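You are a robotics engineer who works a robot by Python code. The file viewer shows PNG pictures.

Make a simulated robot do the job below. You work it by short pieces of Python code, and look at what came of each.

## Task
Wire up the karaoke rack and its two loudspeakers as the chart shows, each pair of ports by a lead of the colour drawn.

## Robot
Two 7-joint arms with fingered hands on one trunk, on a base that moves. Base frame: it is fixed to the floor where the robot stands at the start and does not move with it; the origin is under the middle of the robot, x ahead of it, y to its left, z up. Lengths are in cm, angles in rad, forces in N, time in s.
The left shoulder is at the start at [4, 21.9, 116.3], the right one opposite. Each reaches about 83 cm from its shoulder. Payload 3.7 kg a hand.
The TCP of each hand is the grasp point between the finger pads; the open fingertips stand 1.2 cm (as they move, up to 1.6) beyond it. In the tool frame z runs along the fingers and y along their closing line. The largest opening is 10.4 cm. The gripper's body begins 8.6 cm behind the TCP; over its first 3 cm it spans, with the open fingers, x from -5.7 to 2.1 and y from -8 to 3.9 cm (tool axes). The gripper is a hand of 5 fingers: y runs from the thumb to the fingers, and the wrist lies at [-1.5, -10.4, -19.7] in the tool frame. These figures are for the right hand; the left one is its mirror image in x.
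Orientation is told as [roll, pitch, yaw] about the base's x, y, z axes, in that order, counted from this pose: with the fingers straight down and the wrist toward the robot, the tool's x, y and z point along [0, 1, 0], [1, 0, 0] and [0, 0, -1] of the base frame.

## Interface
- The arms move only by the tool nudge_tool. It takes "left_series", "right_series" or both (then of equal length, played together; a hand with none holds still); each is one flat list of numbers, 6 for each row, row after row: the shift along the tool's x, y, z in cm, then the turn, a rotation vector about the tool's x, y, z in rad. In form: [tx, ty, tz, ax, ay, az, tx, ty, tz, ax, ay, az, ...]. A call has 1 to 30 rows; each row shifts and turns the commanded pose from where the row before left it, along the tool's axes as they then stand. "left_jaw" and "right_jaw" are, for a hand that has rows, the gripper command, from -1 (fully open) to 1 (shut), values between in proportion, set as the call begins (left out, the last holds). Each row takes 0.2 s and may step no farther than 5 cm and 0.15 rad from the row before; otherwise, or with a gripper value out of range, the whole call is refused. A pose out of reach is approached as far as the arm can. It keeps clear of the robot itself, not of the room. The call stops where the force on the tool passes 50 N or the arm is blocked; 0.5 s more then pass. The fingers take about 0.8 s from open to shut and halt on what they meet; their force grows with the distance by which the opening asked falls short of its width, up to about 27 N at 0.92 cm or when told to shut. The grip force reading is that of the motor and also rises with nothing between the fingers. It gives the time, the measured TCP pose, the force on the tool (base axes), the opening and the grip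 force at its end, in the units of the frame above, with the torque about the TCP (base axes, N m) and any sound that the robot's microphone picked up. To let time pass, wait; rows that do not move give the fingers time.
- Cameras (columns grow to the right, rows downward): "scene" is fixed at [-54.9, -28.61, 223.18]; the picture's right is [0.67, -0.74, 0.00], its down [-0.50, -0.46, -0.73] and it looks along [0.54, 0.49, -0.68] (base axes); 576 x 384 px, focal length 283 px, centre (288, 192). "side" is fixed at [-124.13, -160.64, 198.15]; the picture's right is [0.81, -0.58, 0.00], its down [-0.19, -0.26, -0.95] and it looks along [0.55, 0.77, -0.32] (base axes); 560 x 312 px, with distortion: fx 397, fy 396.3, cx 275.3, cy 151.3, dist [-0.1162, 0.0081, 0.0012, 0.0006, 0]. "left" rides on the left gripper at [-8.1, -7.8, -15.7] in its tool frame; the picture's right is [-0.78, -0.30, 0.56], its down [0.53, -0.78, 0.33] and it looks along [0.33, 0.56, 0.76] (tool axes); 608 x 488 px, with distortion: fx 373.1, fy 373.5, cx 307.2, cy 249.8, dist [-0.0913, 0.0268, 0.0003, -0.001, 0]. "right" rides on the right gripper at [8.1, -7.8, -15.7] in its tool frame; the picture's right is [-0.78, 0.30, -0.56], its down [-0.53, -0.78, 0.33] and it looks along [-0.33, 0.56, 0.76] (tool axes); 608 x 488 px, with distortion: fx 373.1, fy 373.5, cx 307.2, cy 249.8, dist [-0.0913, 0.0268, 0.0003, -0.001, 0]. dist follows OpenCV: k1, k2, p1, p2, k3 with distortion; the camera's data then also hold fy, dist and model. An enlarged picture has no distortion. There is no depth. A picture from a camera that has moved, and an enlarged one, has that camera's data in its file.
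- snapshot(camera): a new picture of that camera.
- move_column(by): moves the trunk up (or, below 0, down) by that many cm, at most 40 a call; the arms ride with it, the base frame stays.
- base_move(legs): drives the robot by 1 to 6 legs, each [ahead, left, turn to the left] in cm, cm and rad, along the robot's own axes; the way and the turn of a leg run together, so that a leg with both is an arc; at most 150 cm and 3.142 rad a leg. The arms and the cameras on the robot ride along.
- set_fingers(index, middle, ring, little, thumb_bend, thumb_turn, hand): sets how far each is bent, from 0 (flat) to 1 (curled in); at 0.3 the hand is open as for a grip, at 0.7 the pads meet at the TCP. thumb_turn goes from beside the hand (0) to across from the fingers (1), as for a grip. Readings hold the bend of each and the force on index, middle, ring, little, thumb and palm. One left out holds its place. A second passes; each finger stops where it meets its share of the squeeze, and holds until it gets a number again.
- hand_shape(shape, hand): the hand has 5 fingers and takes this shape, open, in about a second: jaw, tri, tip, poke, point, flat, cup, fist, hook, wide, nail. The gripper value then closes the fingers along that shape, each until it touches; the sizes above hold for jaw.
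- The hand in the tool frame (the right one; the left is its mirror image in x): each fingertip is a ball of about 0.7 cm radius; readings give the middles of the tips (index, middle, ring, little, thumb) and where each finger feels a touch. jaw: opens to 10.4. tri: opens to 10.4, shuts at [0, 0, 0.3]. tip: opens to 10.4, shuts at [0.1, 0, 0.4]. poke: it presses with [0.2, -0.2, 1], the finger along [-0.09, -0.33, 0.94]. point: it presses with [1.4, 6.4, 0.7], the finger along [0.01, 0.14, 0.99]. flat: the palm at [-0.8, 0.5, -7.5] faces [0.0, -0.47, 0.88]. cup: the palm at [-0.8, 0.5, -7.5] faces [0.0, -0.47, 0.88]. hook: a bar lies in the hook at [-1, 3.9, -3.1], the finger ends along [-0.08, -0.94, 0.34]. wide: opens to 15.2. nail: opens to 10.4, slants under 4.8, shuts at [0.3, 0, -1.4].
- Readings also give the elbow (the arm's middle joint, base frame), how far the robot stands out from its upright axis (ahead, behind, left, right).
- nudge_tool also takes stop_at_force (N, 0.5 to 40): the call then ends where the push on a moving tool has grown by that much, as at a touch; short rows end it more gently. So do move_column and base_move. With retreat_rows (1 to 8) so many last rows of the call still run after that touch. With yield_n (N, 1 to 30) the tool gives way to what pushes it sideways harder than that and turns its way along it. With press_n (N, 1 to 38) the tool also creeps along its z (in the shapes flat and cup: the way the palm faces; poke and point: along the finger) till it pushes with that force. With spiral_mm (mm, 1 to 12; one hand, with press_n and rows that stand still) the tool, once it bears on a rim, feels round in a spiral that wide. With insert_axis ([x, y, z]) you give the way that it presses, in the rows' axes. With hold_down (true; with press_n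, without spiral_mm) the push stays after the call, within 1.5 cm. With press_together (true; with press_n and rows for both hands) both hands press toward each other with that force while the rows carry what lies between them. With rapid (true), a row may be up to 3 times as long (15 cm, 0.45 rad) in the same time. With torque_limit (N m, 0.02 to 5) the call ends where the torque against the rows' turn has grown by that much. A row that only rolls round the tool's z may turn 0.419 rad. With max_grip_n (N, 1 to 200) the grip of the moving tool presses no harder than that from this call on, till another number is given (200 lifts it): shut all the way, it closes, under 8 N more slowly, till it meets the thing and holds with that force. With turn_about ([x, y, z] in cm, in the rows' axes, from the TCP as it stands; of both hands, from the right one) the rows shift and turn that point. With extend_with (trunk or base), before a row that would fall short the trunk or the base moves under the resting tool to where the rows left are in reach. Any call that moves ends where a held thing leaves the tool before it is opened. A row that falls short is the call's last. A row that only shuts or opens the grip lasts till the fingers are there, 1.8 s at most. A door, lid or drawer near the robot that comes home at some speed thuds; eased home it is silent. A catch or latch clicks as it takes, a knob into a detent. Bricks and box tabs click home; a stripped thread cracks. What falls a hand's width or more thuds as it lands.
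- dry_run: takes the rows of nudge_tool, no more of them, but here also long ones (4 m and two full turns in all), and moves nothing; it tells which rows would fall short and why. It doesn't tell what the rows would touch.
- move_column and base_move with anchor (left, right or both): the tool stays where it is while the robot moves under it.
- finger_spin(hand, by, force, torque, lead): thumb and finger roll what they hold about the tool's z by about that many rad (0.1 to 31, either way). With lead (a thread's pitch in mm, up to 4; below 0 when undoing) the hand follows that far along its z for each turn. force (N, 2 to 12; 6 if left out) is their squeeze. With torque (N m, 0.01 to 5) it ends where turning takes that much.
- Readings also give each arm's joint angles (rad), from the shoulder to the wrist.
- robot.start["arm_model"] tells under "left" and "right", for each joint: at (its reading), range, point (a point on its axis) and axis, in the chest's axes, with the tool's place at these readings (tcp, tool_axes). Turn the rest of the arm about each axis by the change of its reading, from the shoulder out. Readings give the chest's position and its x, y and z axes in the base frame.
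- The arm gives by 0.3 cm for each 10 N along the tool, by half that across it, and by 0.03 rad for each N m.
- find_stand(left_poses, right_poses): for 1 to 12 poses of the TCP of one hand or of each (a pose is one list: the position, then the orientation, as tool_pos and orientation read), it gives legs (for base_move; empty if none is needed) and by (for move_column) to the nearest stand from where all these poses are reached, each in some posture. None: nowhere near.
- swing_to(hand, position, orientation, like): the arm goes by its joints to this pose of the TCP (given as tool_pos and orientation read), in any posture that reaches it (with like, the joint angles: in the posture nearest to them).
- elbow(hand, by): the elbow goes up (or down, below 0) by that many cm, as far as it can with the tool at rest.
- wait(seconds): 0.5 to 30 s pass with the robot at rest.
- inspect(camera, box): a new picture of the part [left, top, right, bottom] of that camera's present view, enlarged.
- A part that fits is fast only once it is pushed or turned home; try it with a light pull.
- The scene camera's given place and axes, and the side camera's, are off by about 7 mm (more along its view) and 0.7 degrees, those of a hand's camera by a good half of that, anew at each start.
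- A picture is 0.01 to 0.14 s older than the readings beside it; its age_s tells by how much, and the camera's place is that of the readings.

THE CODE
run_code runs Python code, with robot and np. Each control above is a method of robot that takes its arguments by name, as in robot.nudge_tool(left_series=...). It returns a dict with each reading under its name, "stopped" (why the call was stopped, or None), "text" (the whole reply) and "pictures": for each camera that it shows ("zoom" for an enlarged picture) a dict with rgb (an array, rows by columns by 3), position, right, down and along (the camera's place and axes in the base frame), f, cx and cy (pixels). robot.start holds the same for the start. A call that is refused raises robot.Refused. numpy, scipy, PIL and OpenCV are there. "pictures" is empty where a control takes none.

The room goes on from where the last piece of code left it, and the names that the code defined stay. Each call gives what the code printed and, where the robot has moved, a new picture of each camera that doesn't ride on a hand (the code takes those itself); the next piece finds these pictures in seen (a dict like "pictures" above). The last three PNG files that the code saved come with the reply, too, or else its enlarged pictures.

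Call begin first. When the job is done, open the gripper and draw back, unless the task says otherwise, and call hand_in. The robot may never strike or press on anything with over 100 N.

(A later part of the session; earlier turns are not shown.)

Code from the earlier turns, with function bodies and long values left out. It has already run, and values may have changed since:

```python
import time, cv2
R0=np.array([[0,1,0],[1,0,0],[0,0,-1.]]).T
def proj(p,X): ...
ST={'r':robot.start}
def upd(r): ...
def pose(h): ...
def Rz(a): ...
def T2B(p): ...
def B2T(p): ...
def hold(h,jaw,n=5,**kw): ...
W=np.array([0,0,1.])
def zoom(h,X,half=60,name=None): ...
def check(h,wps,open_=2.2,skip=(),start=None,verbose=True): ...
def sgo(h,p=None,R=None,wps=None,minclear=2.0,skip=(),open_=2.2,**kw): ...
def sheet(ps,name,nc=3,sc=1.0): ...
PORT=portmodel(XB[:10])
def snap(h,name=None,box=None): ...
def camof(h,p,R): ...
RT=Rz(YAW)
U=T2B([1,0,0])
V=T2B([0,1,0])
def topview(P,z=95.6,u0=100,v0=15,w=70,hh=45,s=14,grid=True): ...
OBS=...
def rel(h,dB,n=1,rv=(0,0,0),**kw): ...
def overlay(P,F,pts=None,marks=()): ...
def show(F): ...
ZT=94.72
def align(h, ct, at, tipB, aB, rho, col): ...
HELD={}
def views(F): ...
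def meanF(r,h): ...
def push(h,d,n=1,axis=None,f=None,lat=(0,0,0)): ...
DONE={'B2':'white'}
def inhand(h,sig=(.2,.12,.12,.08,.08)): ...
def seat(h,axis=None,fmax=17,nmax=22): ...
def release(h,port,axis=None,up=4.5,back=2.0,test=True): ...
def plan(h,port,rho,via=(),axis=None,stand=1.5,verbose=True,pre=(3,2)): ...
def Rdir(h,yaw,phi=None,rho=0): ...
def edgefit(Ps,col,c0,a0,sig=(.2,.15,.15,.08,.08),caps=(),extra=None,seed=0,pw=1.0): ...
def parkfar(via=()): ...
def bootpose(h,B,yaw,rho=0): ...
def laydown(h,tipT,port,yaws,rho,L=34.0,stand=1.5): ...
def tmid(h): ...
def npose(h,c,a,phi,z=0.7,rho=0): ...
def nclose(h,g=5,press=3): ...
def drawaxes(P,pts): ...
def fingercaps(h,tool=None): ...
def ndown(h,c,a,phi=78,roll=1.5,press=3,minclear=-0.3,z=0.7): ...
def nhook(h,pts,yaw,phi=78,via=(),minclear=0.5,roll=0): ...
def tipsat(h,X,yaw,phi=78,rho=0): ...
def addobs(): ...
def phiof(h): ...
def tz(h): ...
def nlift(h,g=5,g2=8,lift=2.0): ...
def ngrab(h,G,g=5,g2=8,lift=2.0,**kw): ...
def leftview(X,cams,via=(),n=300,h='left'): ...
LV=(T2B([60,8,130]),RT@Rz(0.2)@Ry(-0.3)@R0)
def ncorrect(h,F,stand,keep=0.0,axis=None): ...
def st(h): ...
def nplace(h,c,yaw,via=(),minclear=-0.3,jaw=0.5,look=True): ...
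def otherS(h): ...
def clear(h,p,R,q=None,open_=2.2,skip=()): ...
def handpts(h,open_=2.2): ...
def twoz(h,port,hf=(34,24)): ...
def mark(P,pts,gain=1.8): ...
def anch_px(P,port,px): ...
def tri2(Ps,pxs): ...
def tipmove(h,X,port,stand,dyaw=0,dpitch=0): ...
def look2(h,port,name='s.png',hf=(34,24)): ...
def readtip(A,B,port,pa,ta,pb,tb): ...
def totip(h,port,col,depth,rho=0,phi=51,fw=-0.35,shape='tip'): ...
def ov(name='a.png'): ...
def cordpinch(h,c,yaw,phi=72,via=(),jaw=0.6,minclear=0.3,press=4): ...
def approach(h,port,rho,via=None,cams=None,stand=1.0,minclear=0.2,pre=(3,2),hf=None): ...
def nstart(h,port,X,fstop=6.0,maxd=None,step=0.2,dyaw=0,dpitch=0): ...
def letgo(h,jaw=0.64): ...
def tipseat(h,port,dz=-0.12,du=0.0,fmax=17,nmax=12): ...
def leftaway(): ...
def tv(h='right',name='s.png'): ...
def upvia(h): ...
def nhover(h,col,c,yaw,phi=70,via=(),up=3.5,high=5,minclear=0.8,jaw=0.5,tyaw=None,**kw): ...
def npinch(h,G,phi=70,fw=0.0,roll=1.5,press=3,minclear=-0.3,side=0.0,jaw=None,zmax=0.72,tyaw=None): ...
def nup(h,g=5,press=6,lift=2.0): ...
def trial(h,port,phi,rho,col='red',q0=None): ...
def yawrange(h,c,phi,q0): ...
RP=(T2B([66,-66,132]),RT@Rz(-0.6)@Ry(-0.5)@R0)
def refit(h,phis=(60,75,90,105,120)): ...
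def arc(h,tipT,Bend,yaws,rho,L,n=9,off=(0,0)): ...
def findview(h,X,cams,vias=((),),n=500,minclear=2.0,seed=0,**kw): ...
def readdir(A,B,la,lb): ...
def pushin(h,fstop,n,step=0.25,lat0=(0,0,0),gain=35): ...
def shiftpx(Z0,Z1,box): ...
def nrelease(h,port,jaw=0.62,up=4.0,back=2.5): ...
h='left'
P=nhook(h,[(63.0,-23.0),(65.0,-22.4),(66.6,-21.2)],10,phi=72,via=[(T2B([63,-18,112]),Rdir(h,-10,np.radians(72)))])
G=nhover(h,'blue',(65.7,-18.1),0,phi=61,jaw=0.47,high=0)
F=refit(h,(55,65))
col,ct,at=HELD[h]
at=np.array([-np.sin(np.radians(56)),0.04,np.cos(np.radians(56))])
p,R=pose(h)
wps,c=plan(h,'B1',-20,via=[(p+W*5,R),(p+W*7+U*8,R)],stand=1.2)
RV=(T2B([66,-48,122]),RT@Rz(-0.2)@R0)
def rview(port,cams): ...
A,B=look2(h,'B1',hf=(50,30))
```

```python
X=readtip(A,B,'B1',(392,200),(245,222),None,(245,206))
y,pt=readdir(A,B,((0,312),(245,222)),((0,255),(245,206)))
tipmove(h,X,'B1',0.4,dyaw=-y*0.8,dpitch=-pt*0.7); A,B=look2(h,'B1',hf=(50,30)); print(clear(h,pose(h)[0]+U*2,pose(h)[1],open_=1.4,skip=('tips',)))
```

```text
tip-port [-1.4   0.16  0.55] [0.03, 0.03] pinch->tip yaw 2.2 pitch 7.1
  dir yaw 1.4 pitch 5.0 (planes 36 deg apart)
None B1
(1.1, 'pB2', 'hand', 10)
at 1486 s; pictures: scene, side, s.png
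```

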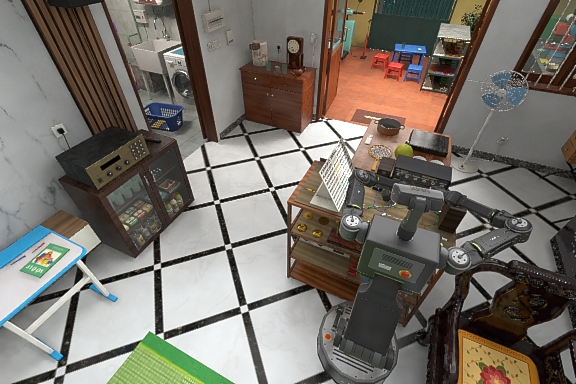

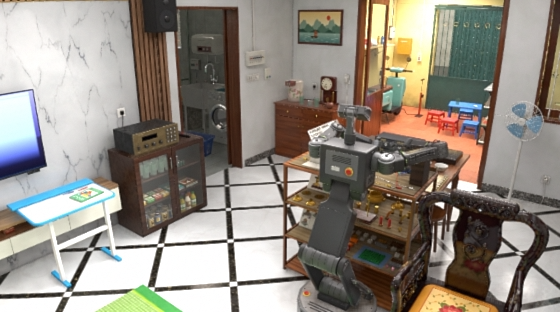

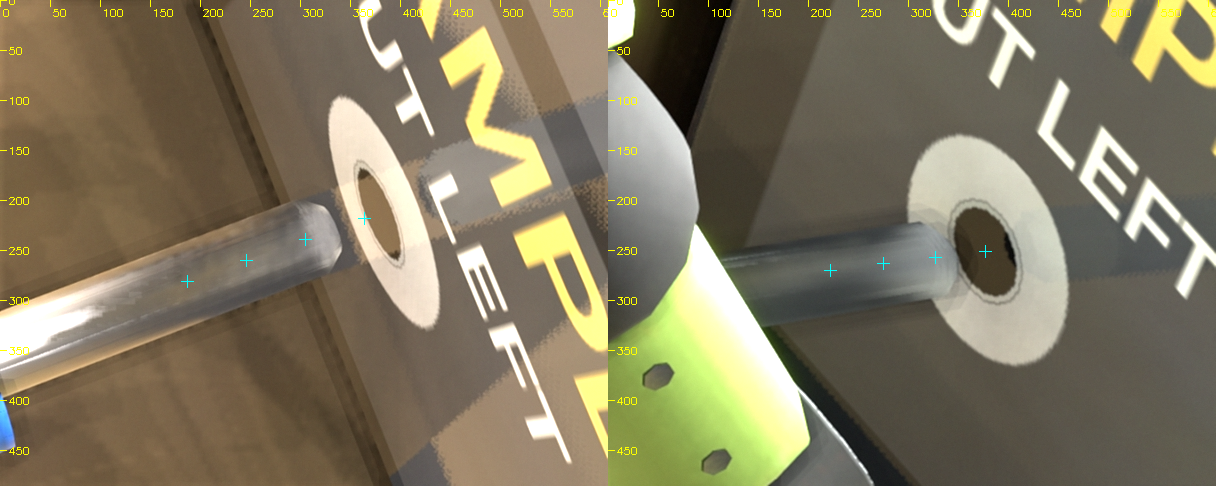

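```python
u0=B2T(pose(h)[0]); r=pushin(h,4.0,10,step=0.25); dep=(B2T(pose(h)[0])-u0)[0]-0.4; print(dep)
letgo(h,jaw=0.55)
Z0=zoom('right',PORT['B1']-U*2,50); Fq=edgefit([Z0],'blue',PORT['B1']-U*(4.3-dep),U,sig=(.3,.15,.15,.05,.05),caps=fingercaps(h)); show(Fq); dep=4.3-(PORT['B1']-Fq['c'])@U; print('depth',dep)
F,cnew=totip(h,'B1','blue',dep,rho=-20); sheet([overlay(Z0,Fq),views(F)[0],zoom('right',PORT['B1']-U*2,50)],'s.png',nc=2); print(cnew)
```

```text
push 0.25  uvz [ 86.77 -15.08  96.42] F [-0.3  0.1 -0.2] T [ 0.01 -0.    0.03] fing 4.8 4.7  
  push 0.25  uvz [ 87.06 -15.17  96.51] F [ 0.4 -0.3 -0.2] T [ 0.02  0.   -0.03] fing 4.9 4.7  
  push 0.25  uvz [ 87.34 -15.09  96.42] F [-0.3 -0.1 -0.1] T [-0.02 -0.    0.  ] fing 4.8 4.8  
  push 0.25  uvz [ 87.42 -15.24  96.4 ] F [0.4 0.  0. ] T [0.02 0.02 0.03] fing 4.7 4.8  
  push 0.25  uvz [ 87.85 -15.23  96.47] F [-0.  -0.3 -0.2] T [ 0.01 -0.   -0.01] fing 4.7 4.8  
  push 0.25  uvz [ 87.97 -15.18  96.56] F [-2.3 -0.2 -0.5] T [ 0.02 -0.03 -0.01] fing 5.2 5.1  
  push 0.25  uvz [ 88.18 -15.07  96.5 ] F [-4.6 -0.1  0. ] T [-0.01 -0.09  0.02] fing 8.5 8.4  
   8.5 8.4 [-0.36, 0.83, -1.3] [-0.25, -1.51, -1.54] F [-4.6 -0.1  0. ] gf 5.7 w 0.64 [0.75, 1.0, 1.0, 1.0, 0.5, 1.0]
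1.350631212340693
   0.0 0.0 [-0.2, 1.92, -1.4] [-0.26, -1.99, -1.47] F [0.2 0.  0.2] gf 0.1 w 2.42 [0.71, 0.93, 0.95, 0.96, 0.5, 1.0]
blue c [ 87.5  -15.11  97.9 ] yaw -1.3 pitch 3.0 r 0.700 L 2.600 [(0.4, 78)]
depth 1.2638886125446707
  depth 1.47 of 3.00 yaw 0.3 pitch 4.1 [(0.34, 117)] None ct [0.69 0.88 2.66]
  move [ 0.52  0.02 -2.52]
   None [ 86.96 -14.95  97.84]
  depth 1.50 of 3.00 yaw 0.2 pitch 4.4 [(0.38, 117)] None ct [-0.45  0.01  0.5 ]
[-0.39  0.    0.49]
at 1509 s; pictures: scene, side, s.png
```

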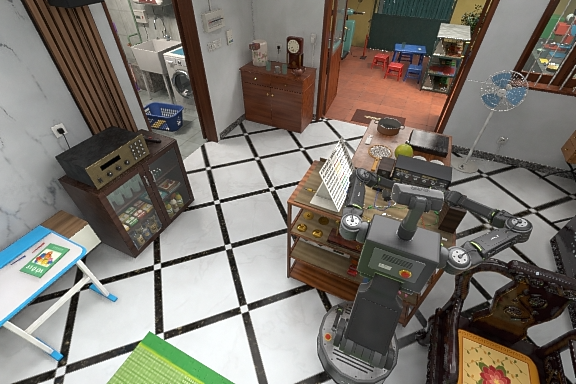

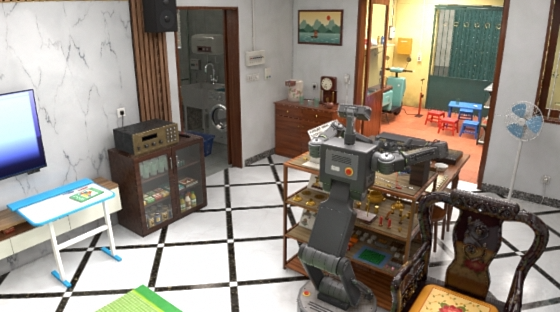

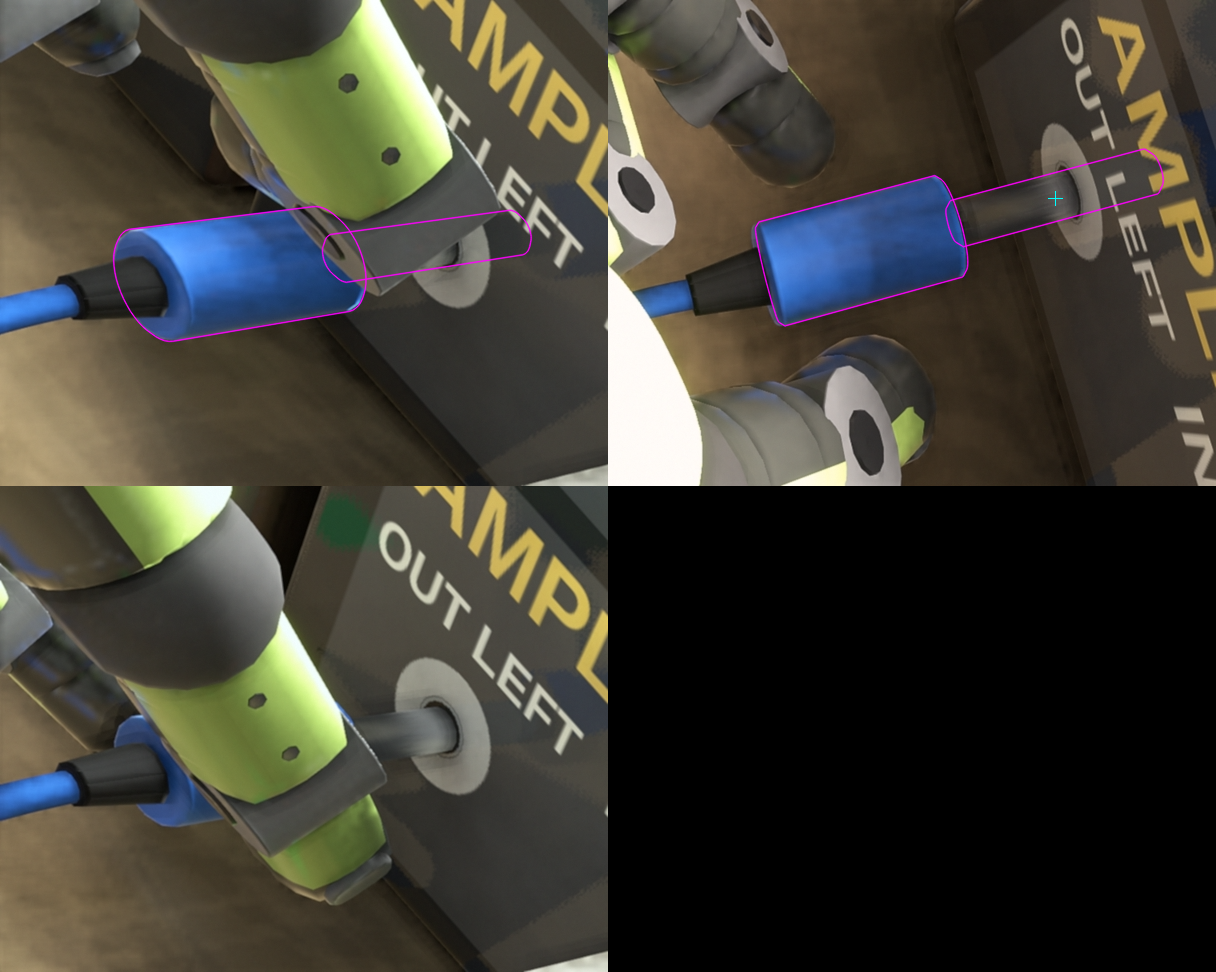

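```python
def tipseat(h,port,dz=-0.12,du=0.0,fmax=17,nmax=14,up=0.0):
    r=rel(h,W*dz+U*du)
    r=hold(h,1,n=3,max_grip_n=5); r=hold(h,1,n=3,max_grip_n=18); 
    if up: r=rel(h,W*up)
    r=upd(robot.wait(seconds=0.5)); st(h)
    r=seat(h,U,fmax=fmax,nmax=nmax)
    if r['snd']: F=release(h,port); addobs(); print(DONE); return F
    print('NO SNAP')
F=tipseat(h,'B1',dz=-0.03,up=0.13)
sheet((views(F) if F else [])+[zoom('right',PORT['B1']-U*2,60)],'s.png',nc=2)
```

```text
16.9 15.9 [-0.24, 1.12, 0.32] [-0.08, -1.22, 0.29] F [-2.3  1.1 -0.2] gf 17.7 w 0.96 [0.67, 1.0, 1.0, 1.0, 0.66, 1.0]
  push 0.35  uvz [ 87.17 -15.05  97.95] F [-3.5  0.1 -0.2] T [0.03 0.09 0.06] fing 17.2 16.9  
  push 0.35  uvz [ 87.58 -14.87  98.1 ] F [-5.7 -0.3 -1.1] T [-0.03  0.05  0.01] fing 17.1 16.6  
  push 0.35  uvz [ 87.68 -14.82  98.01] F [-7.8  0.  -0.2] T [-0.01  0.04  0.02] fing 17.4 17.3  
  push 0.25  uvz [ 87.9  -15.02  98.02] F [-10.9   0.5  -0.2] T [0.01 0.05 0.04] fing 17.7 17.2  
  push 0.25  uvz [ 88.38 -15.05  97.91] F [-7.7  0.1  0. ] T [ 0.01  0.05 -0.01] fing 17.4 17.1  
  push 0.25  uvz [ 88.54 -15.09  97.89] F [-8.4 -0.5 -0.6] T [-0.    0.03  0.01] fing 17.6 17.5  
  push 0.25  uvz [ 88.82 -15.07  98.02] F [-8.1 -0.3 -0.9] T [0.01 0.03 0.01] fing 17.8 17.2 ['heard: snap'] 
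  pull test 2.9 N 15.1
  depth 3.29 of 3.00 yaw -0.6 pitch 3.0 [(0.39, 99)] None ct [-0.78 -0.01  0.56]
{'B2': 'white', 'SR': 'blue', 'B6': 'blue', 'B5': 'green', 'B4': 'green', 'B3': 'red', 'SL': 'blue', 'B1': 'blue'}
at 1527 s; pictures: scene, side, s.png
```

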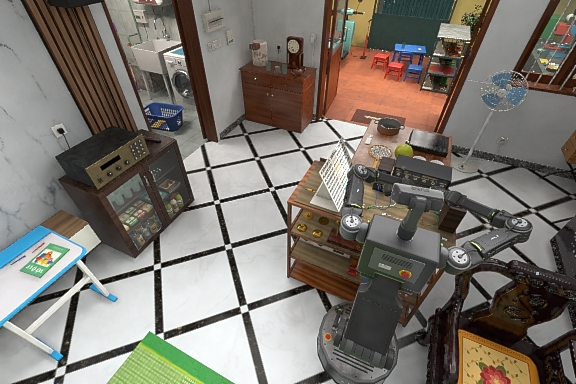

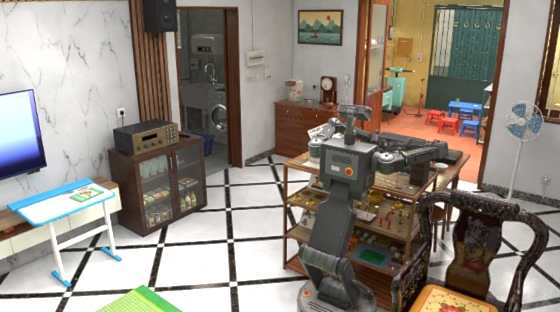

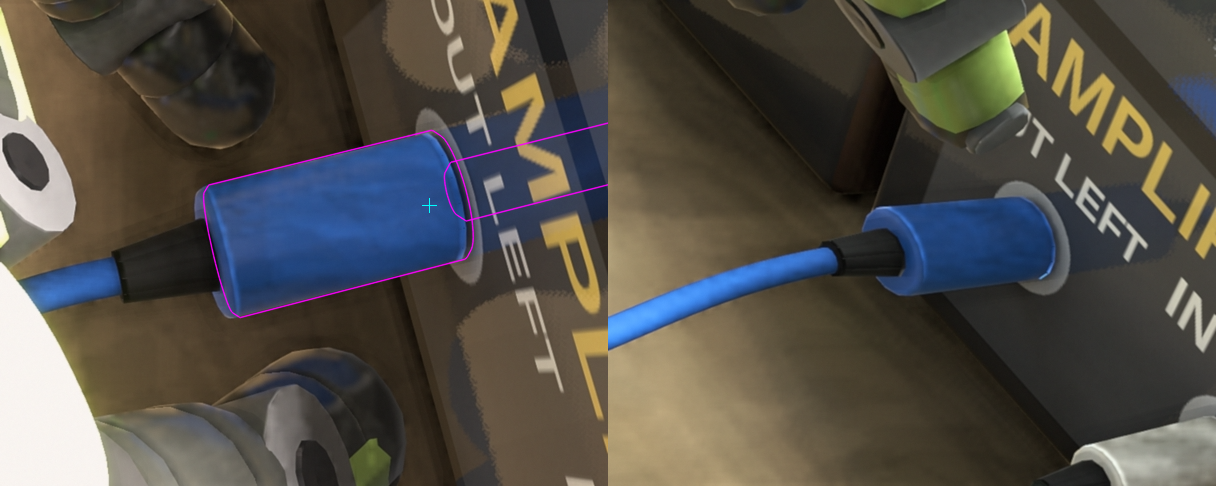

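```python
p,R=pose('left'); sgo('left',wps=[(p-U*4+W*3,R)],minclear=0.5,quiet=True)
Pl,Pr=ov()
h='right'
for y in (-50,-60,-70,-80):
    R=Rdir(h,y,np.radians(66)); pp=T2B([62.5,-42.3,ZT+0.55])-R@np.array([0.25,0,-1.42])
    c=check(h,[(T2B([62,-44,112]),Rdir(h,10,np.radians(70))),(pp+W*8,R),(pp,R)],skip=('tips','table'))
```

```text
check right clear (5.5, 'spkR', 'cam', 50) margin 0.13 err 0.00 q [ 1.78  0.31 -2.19  1.81 -1.33  1.73  0.83]
check right clear (4.1, 'spkR', 'cam', 50) margin 0.13 err 0.00 q [ 1.75  0.33 -2.17  1.72 -1.25  1.74  0.91]
check right clear (2.6, 'spkR', 'cam', 50) margin 0.13 err 0.00 q [ 1.73  0.35 -2.14  1.65 -1.17  1.75  0.99]
check right clear (1.2, 'spkR', 'cam', 50) margin 0.13 err 0.00 q [ 1.7   0.38 -2.11  1.58 -1.11  1.76  1.07]
at 1538 s; pictures: scene, side, a.png
```

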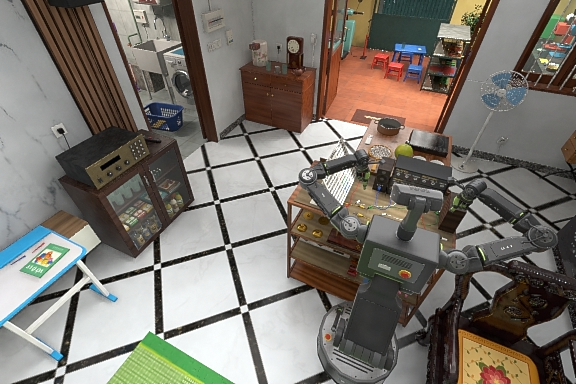

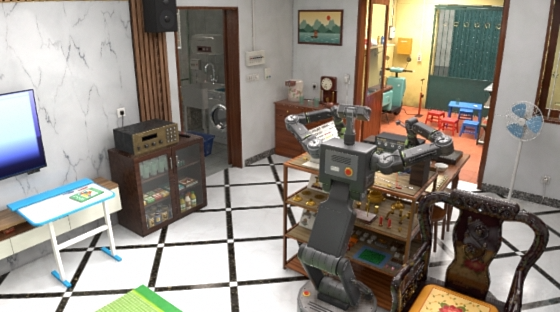

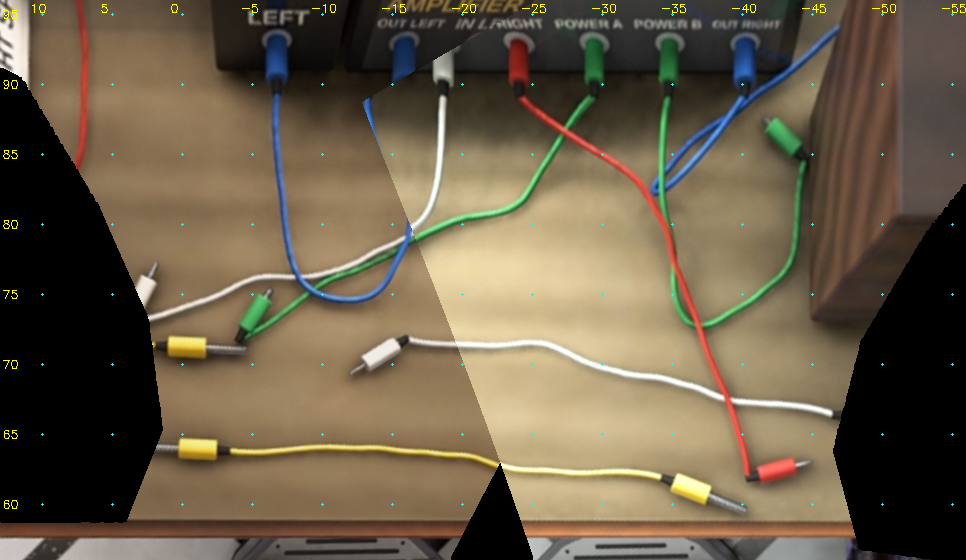

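```python
parkfar()
G=nhover(h,'red',(62.5,-42.4),-75,phi=67,tyaw=-72,via=[(T2B([62,-44,114]),Rdir(h,10,np.radians(70))),(T2B([61,-43,108]),Rdir(h,-50,np.radians(67)))],high=0,jaw=0.55)
a,G2=npinch(h,G,phi=67,fw=-0.25,tyaw=-72,minclear=0.8)
F=nup(h,press=5)
sheet([overlay(G['Z'],G),ST['Zd'],overlay(F['Z'],F),snap(h)],'s.png',nc=2)
for rho in (-20,-15,-10): wps,c=plan(h,'M6',rho,via=[(T2B([64,-40,108]),Rdir(h,-20,np.radians(67)))])
```

```text
red c [ 62.44 -42.61  95.3 ] yaw -74.0 pitch 2.9 r 0.600 L 2.610 [(0.44, 103)]
  tips z-ZT [0.33 0.46] F [-0.1 -0.4  3.3] [0.0, 0.0, 0.1, 0.1, 3.5, 0.1] [None, None, None, None, [-0.26, -2.18, -0.79]]
  closed  [7.3, 0.0, 0.0, 0.1, 10.0, 0.1] 0.68 [0.39 0.55]
  held 2.8 2.9 ct [ 0.54 -0.26 -1.31] at [ 0.9  -0.08  0.42] [(0.35, 89)] tips [0.29, 0.9, -1.35] [0.3, -1.37, -1.5]
  phi 64.9 [0.   0.28]
   2.8 2.9 [0.29, 0.9, -1.35] [0.3, -1.37, -1.5] F [ 0.1  0.  -0. ] gf 2.8 w 0.61 [0.75, 0.98, 0.99, 1.0, 0.5, 1.0]
check right clear (-0.1, 'rack', 'hand', 49) margin 0.18 err 0.00 q [ 1.73  0.03 -2.17  0.98 -2.    1.79 -0.5 ]
check right clear (0.1, 'spkR', 'hand', 5) margin 0.21 err 0.00 q [ 1.75  0.07 -2.14  1.02 -1.97  1.75 -0.48]
check right clear (-0.1, 'spkR', 'hand', 5) margin 0.22 err 0.00 q [ 1.77  0.11 -2.1   1.05 -1.94  1.71 -0.46]
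at 1556 s; pictures: scene, side, s.png
```

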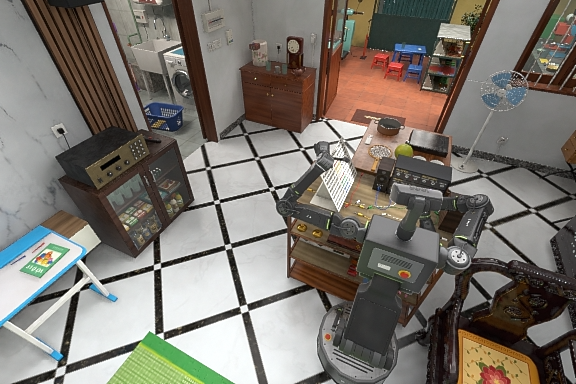

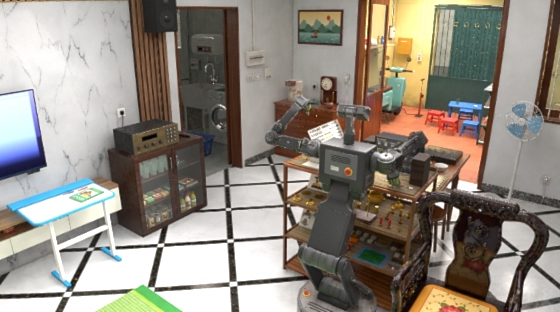

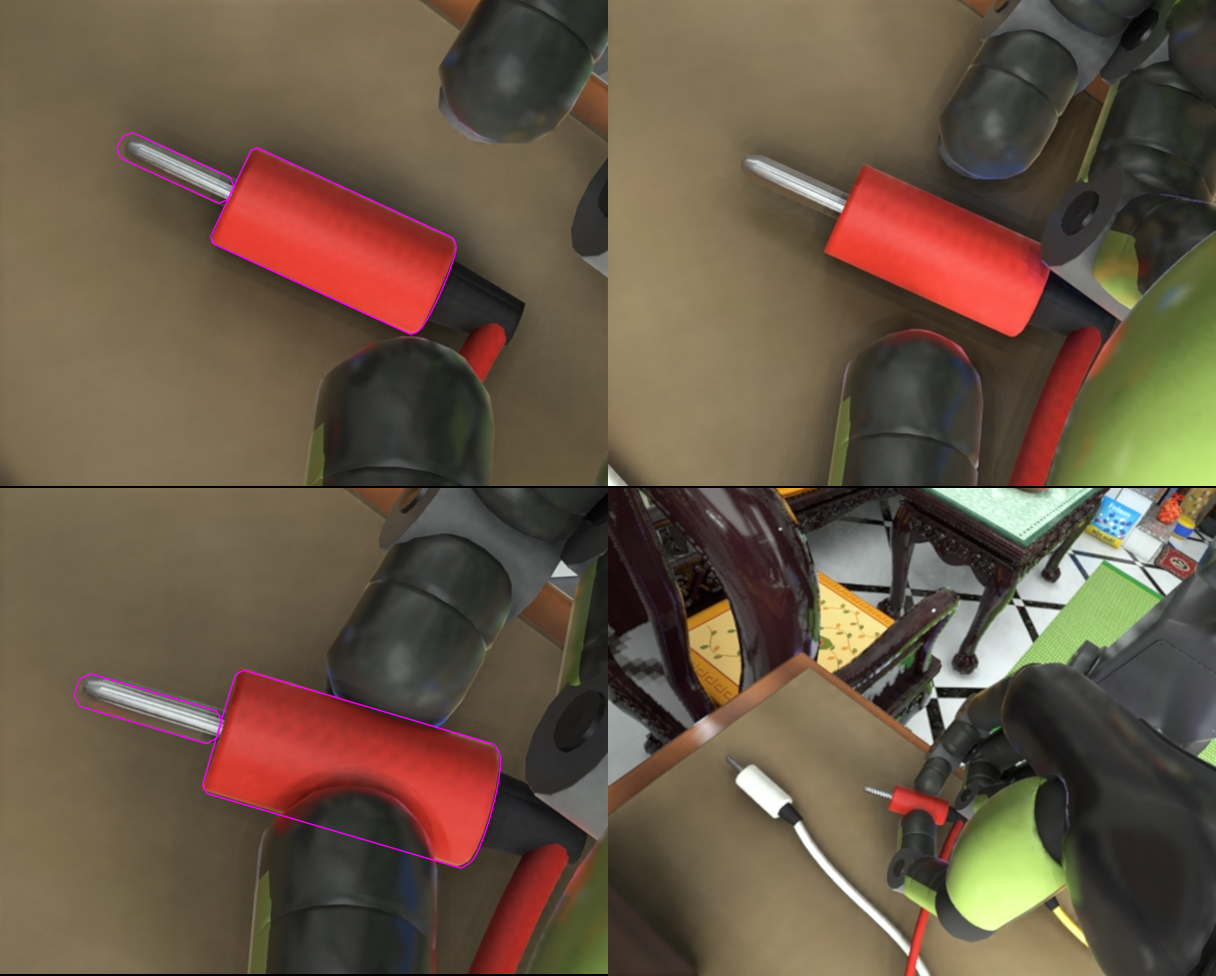

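```python
r=hold(h,1,n=3,max_grip_n=16); upd(robot.wait(seconds=0.5)); st(h)
p,R=pose(h)
via=[(p+W*3+U*0.5,R),bootpose(h,[65,-37,108],-55),bootpose(h,[70,-35,116],-30,-5),bootpose(h,[76,-36,117],-10,-12)]
wps,c=plan(h,'M6',-15,via=via,stand=1.0,pre=(3,3))
sgo(h,wps=wps,minclear=0.3,skip=('tips',),open_=1.3,step=1.5,astep=0.07,quiet=True); upd(robot.wait(seconds=0.5)); st(h)
sgo('left',*LV,quiet=True)
def lview(port,cams): return findview('left',PORT[port]-U*1.5,cams,vias=((),[(T2B([64,-2,124]),None)],[(T2B([66,-6,120]),None)]))
lview('M6',[[74,-6,120],[70,-6,122],[76,-4,122]])
A,B=look2(h,'M6',hf=(40,26))
```

```text
6.5 6.5 [0.45, 0.67, -1.32] [0.28, -1.31, -1.55] F [-0.4 -0.2 -0.1] gf 7.0 w 0.46 [0.75, 1.0, 1.0, 1.0, 0.5, 1.0]
check right clear (0.2, 'spkR', 'hand', 5) margin 0.06 err 0.00 q [ 1.75  0.07 -2.13  1.02 -1.97  1.75 -0.48]
Traceback (most recent call last):
  File "code228", line 6, in <module>
    sgo(h,wps=wps,minclear=0.3,skip=('tips',),open_=1.3,step=1.5,astep=0.07,quiet=True); upd(robot.wait(seconds=0.5)); st(h)
    ~~~^^^^^^^^^^^^^^^^^^^^^^^^^^^^^^^^^^^^^^^^^^^^^^^^^^^^^^^^^^^^^^^^^^^^^^^^^^^^^^^^
  File "code32", line 50, in sgo
    if c['clear'][0]<minclear or c['err']>0.5: raise RuntimeError('unsafe path %s %s margin %.2f err %.2f q %s'%(h,c['clear'],c['margin'],c['err'],c['end'][2]))
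                                               ^^^^^^^^^^^^^^^^^^^^^^^^^^^^^^^^^^^^^^^^^^^^^^^^^^^^^^^^^^^^^^^^^^^^^^^^^^^^^^^^^^^^^^^^^^^^^^^^^^^^^^^^^^^^^^^^^
RuntimeError: unsafe path right (0.2, 'spkR', 'hand', 5) margin 0.06 err 0.00 q [ 1.81  0.1  -2.18  1.18 -1.91  1.77 -0.38]
at 1558 s; pictures: scene, side
```

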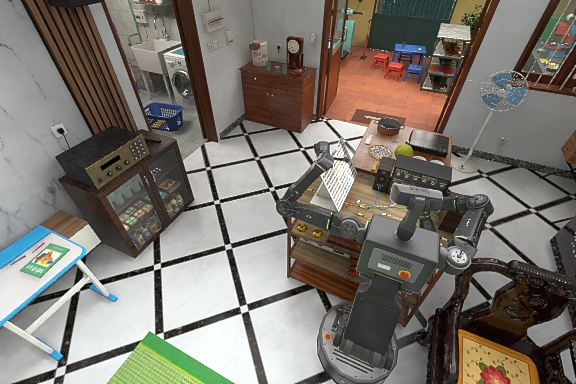

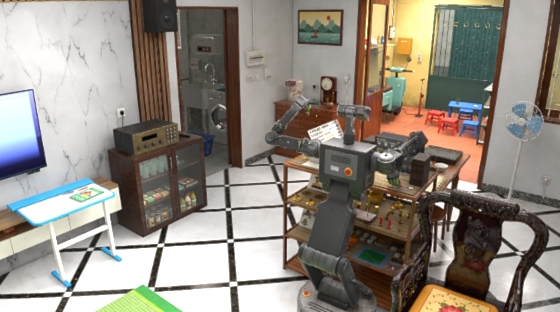

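```python
F=inhand(h,sig=(.15,.1,.1,.05,.05)); print(phiof(h))
p,R=pose(h); col,ct,at=HELD[h]; p1,R1=align(h,ct,at,PORT['M6']-U*1.0,U,np.radians(-15),col)
wps=[(p+W*3+U*0.5,R),bootpose(h,[65,-37,106],-45),bootpose(h,[70,-35,114],-15,5),bootpose(h,[76,-35,115],0,0),(p1-U*3+W*3+V*3,R1),(p1+V*2,R1)]
check(h,wps,skip=('tips',),open_=1.3)
sgo(h,wps=wps,minclear=0.3,skip=('tips',),open_=1.3,step=1.5,astep=0.07,quiet=True); upd(robot.wait(seconds=0.5)); st(h)
sgo('left',*LV,quiet=True)
def lview(port,cams): return findview('left',PORT[port]-U*1.5,cams,vias=((),[(T2B([64,-2,124]),None)],[(T2B([66,-6,120]),None)]))
lview('M6',[[74,-6,120],[70,-6,122],[76,-4,122]])
def drawbox(P,lo,hi,c=(255,0,255)):
    im=np.ascontiguousarray(np.asarray(P['rgb']).copy()); cs=[(x,y,z) for x in (0,1) for y in (0,1) for z in (0,1)]
    pt=lambda k: proj(P,T2B([(lo,hi)[k[i]][i] for i in range(3)]))
    for a_ in cs:
        for b_ in cs:
            if sum(x!=y for x,y in zip(a_,b_))==1 and a_<b_:
                Xs=[proj(P,T2B([(lo,hi)[a_[i]][i]*(1-t)+(lo,hi)[b_[i]][i]*t for i in range(3)])) for t in np.linspace(0,1,8)]
                cv2.polylines(im,[np.clip(np.array(Xs),-3000,3000).astype(np.int32)],False,c,1)
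    return im
sheet([drawbox(zoom('left',T2B([86,-43,106]),110),*OBS['spkR']),drawbox(snap('right'),*OBS['spkR'])],'s.png',nc=2)
```

```text
held 6.5 6.5 ct [ 0.55 -0.24 -1.25] at [ 0.91 -0.03  0.4 ] [(0.36, 83)] tips [0.45, 0.67, -1.32] [0.28, -1.31, -1.55]
66.12977340697648
check right clear (2.1, 'rack', 'hand', 49) margin 0.18 err 0.00 q [ 1.81  0.07 -2.17  1.15 -1.89  1.76 -0.42]
   6.3 6.5 [0.45, 0.67, -1.32] [0.28, -1.31, -1.55] F [ 0.2  0.  -0.4] gf 7.1 w 0.41 [0.75, 1.0, 1.0, 1.0, 0.5, 1.0]
  candidates 94
  cam [ 73.93  -8.77 127.  ] tcp [ 76.41 -14.77 109.15]
at 1571 s; pictures: scene, side, s.png
```

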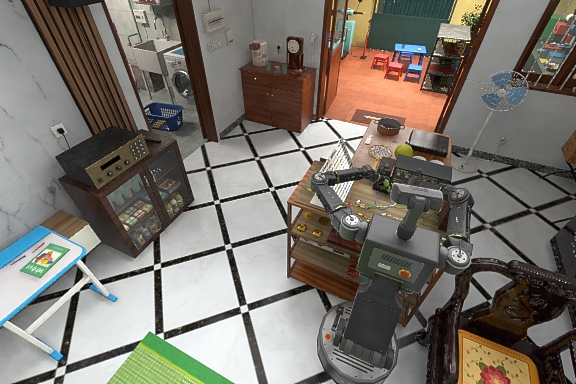

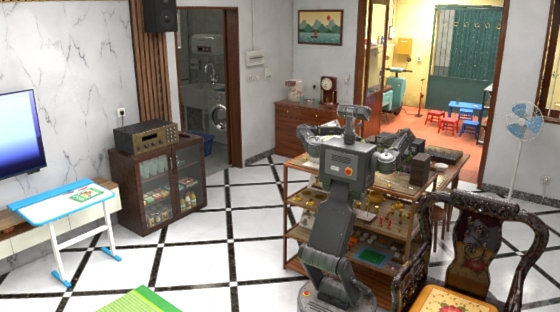

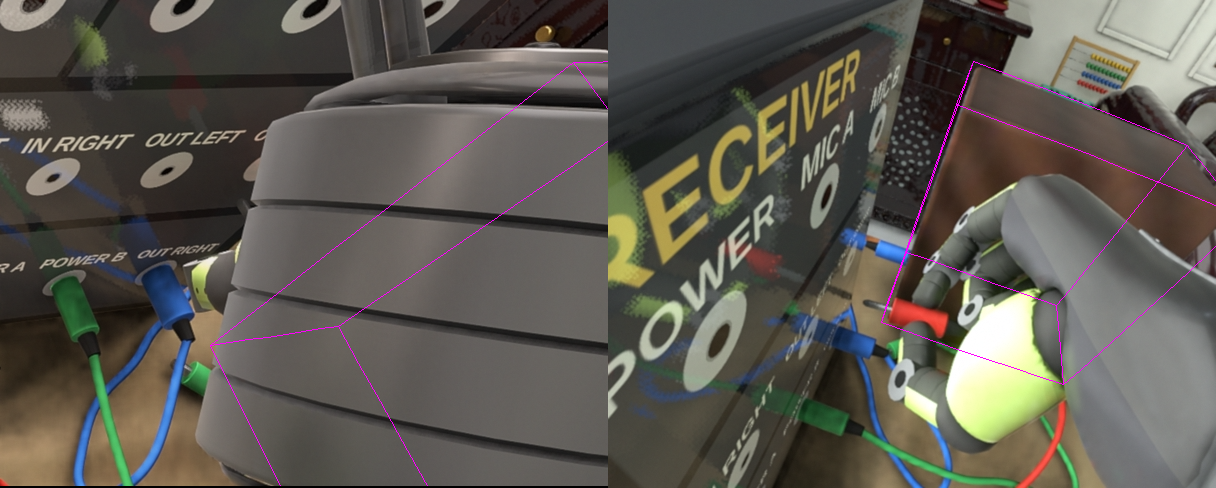

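```python
r=rel(h,-V*2,5,stop_at_force=3); upd(robot.wait(seconds=0.5)); print(r['stopped']); st(h)
def sightfree(h,Xs,marg=0.15):
    SO=otherS(h)
    def ok(p,R):
        c=camof(h,p,R)[0]
        for X in Xs:
            d=X-c; L=np.linalg.norm(d); d/=L; t=np.clip((SO[:,:3]-c)@d,0,L); dist=np.linalg.norm(c+t[:,None]*d-SO[:,:3],axis=1)-SO[:,3]*np.where(SO[:,3]>2,1.15,1.0)
            if dist.min()<marg: return False
        return True
    return ok
def sview(h,port,cams,stand=1.0,**kw):
    vias=((),[(T2B([64,-2,124]),None)],[(T2B([66,-6,120]),None)]) if h=='left' else ((),[(T2B([66,-40,120]),None)],[(T2B([64,-38,122]),None)])
    X=PORT[port]; return findview(h,X-U*1.2,cams,vias=vias,ok=sightfree(h,[X,X-U*stand,X-U*(stand+0.5)]),**kw)
sview('left','M6',[[80,-8,116],[76,-8,114],[82,-6,120],[72,-8,114]],n=900)
A,B=look2(h,'M6',hf=(40,26))
```

```text
None
   7.0 7.1 [0.45, 0.67, -1.32] [0.31, -1.33, -1.46] F [-0.2  0.   0.3] gf 7.6 w 0.46 [0.75, 1.0, 1.0, 1.0, 0.5, 1.0]
  candidates 115
  cam [ 74.69  -9.79 117.84] tcp [ 75.79 -18.83 101.17]
None M6
at 1575 s; pictures: scene, side, s.png
```

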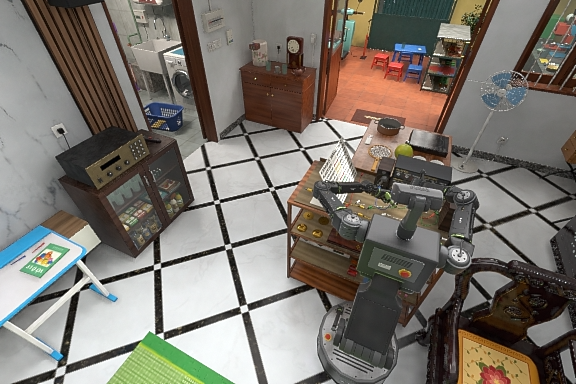

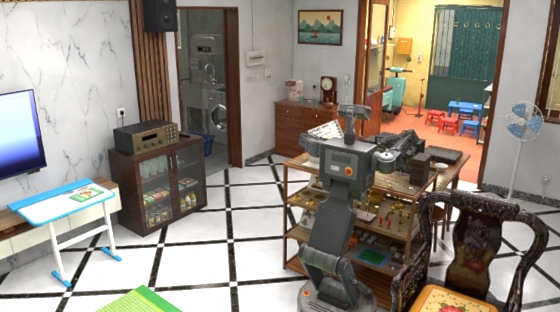

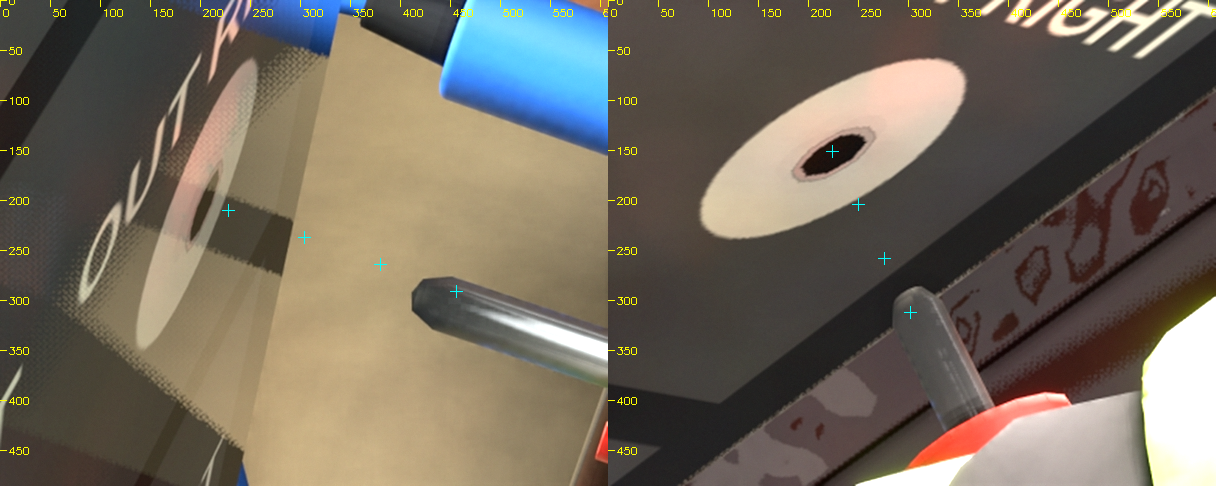

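```python
X=readtip(A,B,'M6',(197.5,204),(415,295),None,(303,294))
y,pt=readdir(A,B,((415,295),(600,358)),((303,294),(360,418)))
tipmove(h,X,'M6',0.4,dyaw=np.clip(-y*0.6,-3,3),dpitch=np.clip(-pt*0.5,-3,3)); A,B=look2(h,'M6',hf=(40,26)); st(h)
```

```text
tip-port [-1.48  0.22  0.15] [0.009, 0.009] pinch->tip yaw -0.6 pitch -0.6
  dir yaw 2.1 pitch 1.7 (planes 28 deg apart)
None M6
   7.0 7.1 [0.45, 0.67, -1.32] [0.31, -1.33, -1.46] F [-0.2  0.2 -0.4] gf 7.3 w 0.46 [0.75, 1.0, 1.0, 1.0, 0.5, 1.0]
at 1577 s; pictures: scene, side, s.png
```

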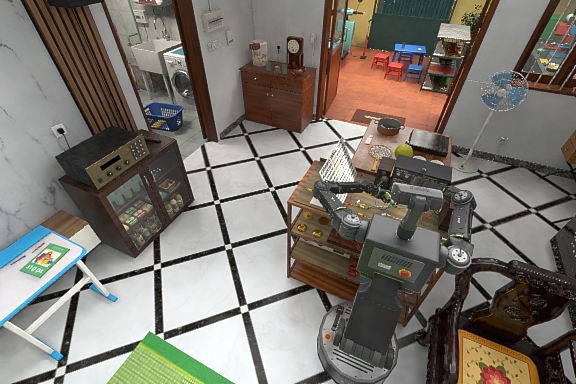

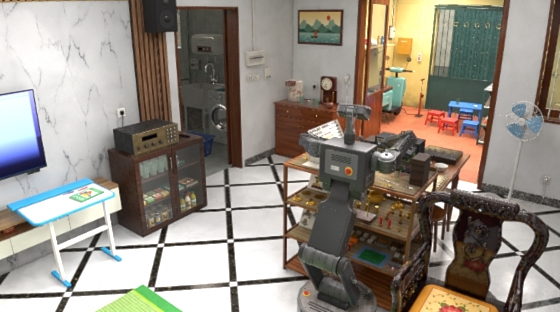

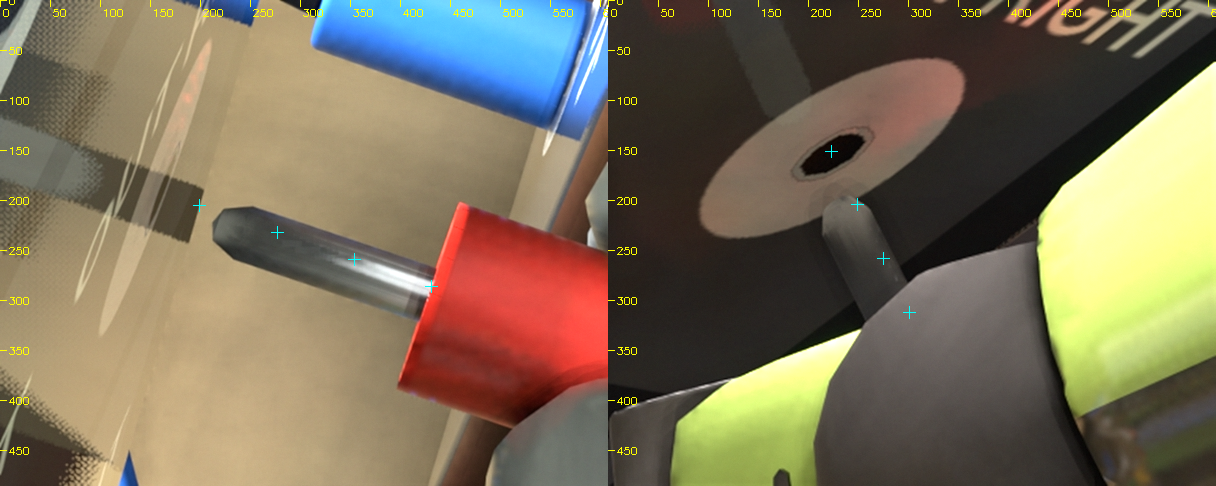

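```python
X=readtip(A,B,'M6',(155.5,187),(215,226),None,(233,200))
e=PORT['M6']-X; d0=e@U; e=e-U*d0
u0=B2T(pose(h)[0]); r=push(h,d0-0.12,lat=e)
r=pushin(h,5.0,8,step=0.2); print(B2T(pose(h)[0])-u0,d0)
sheet([zoom('left',PORT['M6']-U*1.2,40),zoom(h,PORT['M6']-U*1.2,70)],'s.png',nc=2)
```

```text
tip-port [-0.42  0.08 -0.05] [0.006, 0.006] pinch->tip yaw -0.9 pitch -1.0
  push 0.30  uvz [ 88.2  -40.72 104.08] F [ 0.1 -0.3  0.2] T [-0.04  0.01  0.  ] fing 6.3 6.4  
  push 0.20  uvz [ 88.34 -40.68 104.03] F [-0.3  0.4  0. ] T [0.   0.01 0.02] fing 6.2 6.6  
  push 0.20  uvz [ 88.47 -40.64 103.99] F [-1.   0.7 -0.4] T [-0.03 -0.02 -0.02] fing 6.4 7.0  
  push 0.20  uvz [ 88.53 -40.65 104.01] F [-2.5 -0.1 -0.3] T [ 0.04 -0.    0.03] fing 13.3 14.0  
  push 0.20  uvz [ 88.85 -40.51 104.03] F [-1.9  1.1 -0. ] T [-0.02  0.02  0.03] fing 13.8 14.5  
  push 0.20  uvz [ 88.88 -40.61 104.03] F [-3.6  1.4 -0.5] T [-0.01 -0.04  0.04] fing 14.0 14.7  
  push 0.20  uvz [ 89.09 -40.48 104.04] F [-6.1  1.4 -0.4] T [-0.01 -0.05  0.04] fing 14.4 14.7  
   14.4 14.7 [0.4, 0.82, -1.34] [0.31, -1.33, -1.46] F [-6.1  1.4 -0.4] gf 15.7 w 0.38 [0.75, 1.0, 1.0, 1.0, 0.5, 1.0]
[1.27 0.06 0.08] 0.4249421311786902
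at 1585 s; pictures: scene, side, s.png
```

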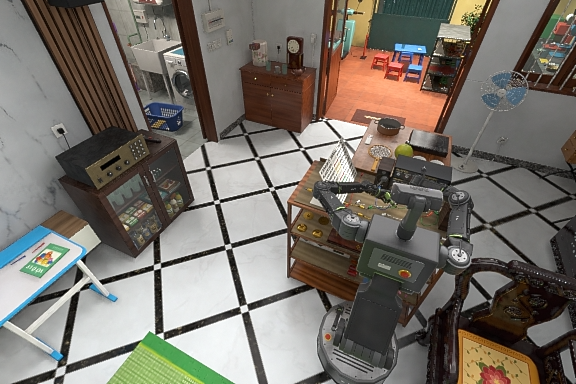

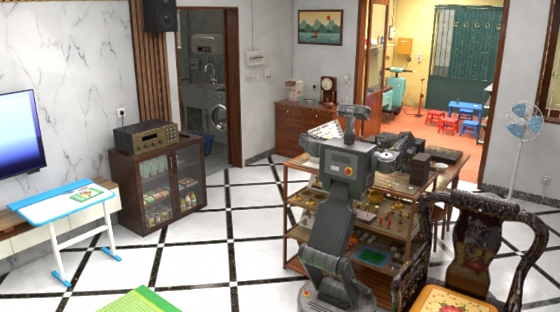

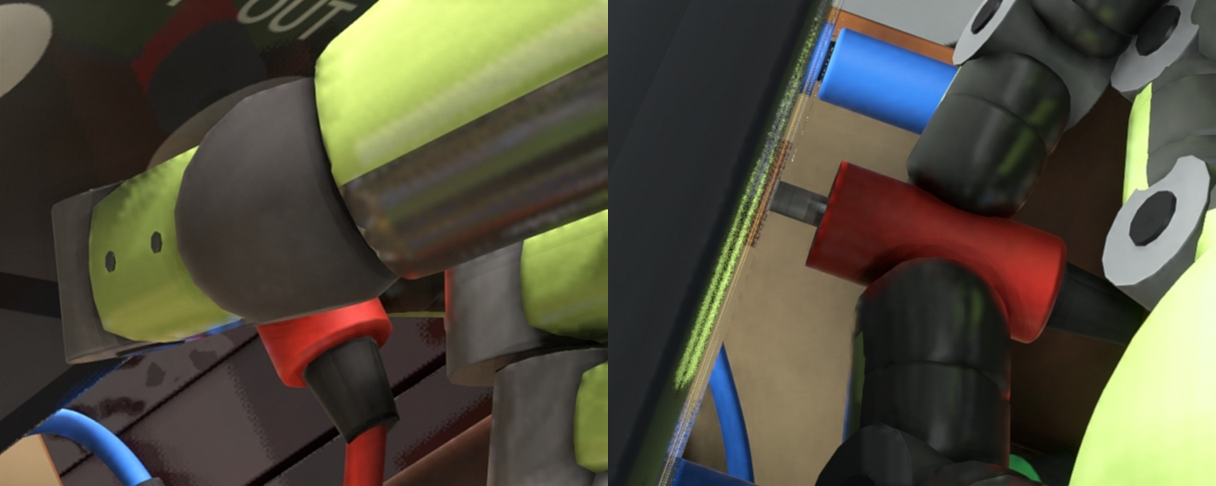

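```python
def pushin(h,fstop,n,step=0.25,lat0=(0,0,0),gain=35):
    for k in range(n):
        Fm=meanF(ST['r'],h); y=pose(h)[1][:,1]; fy=Fm@y
        lat=y*np.clip(fy/gain,-.06,.06)*(abs(fy)>0.9)+np.asarray(lat0)*(k==0)
        r=push(h,step,lat=lat)
        if -meanF(r,h)@U>fstop or r['snd'] or abs(r[h+'_fingertips'][0][0])>0.8 or r[h+'_finger forces'][0]<2 or np.linalg.norm(r[h+'_torque'])>0.4: break
    st(h); return r
r=pushin(h,13.5,7,step=0.2)
ims=[zoom(h,PORT['M6']-U*1.2,70)]
if r['snd']: nrelease(h,'M6',jaw=0.68); ims+=[zoom('left',PORT['M6']-U*1.2,40),zoom(h,PORT['M6']-U*1.2,70)]
sheet(ims,'s.png',nc=2)
```

```text
push 0.20  uvz [ 89.17 -40.58 103.99] F [-8.2  0.4 -0.2] T [ 0.04 -0.05  0.05] fing 15.2 14.7  
  push 0.20  uvz [ 89.26 -40.48 104.08] F [-10.6  -0.    0.5] T [-0.01 -0.14  0.06] fing 16.0 14.7  
  push 0.20  uvz [ 89.6  -40.44 103.97] F [-7.3 -0.   0.1] T [ 0.01 -0.03  0.04] fing 15.4 14.4 ['heard: snap'] 
   15.4 14.4 [0.4, 0.82, -1.34] [0.32, -1.34, -1.53] F [-7.3 -0.   0.1] gf 16.2 w 0.4 [0.75, 1.0, 1.0, 1.0, 0.5, 1.0]
  pull test 2.8 N 12.9
at 1595 s; pictures: scene, side, s.png
```

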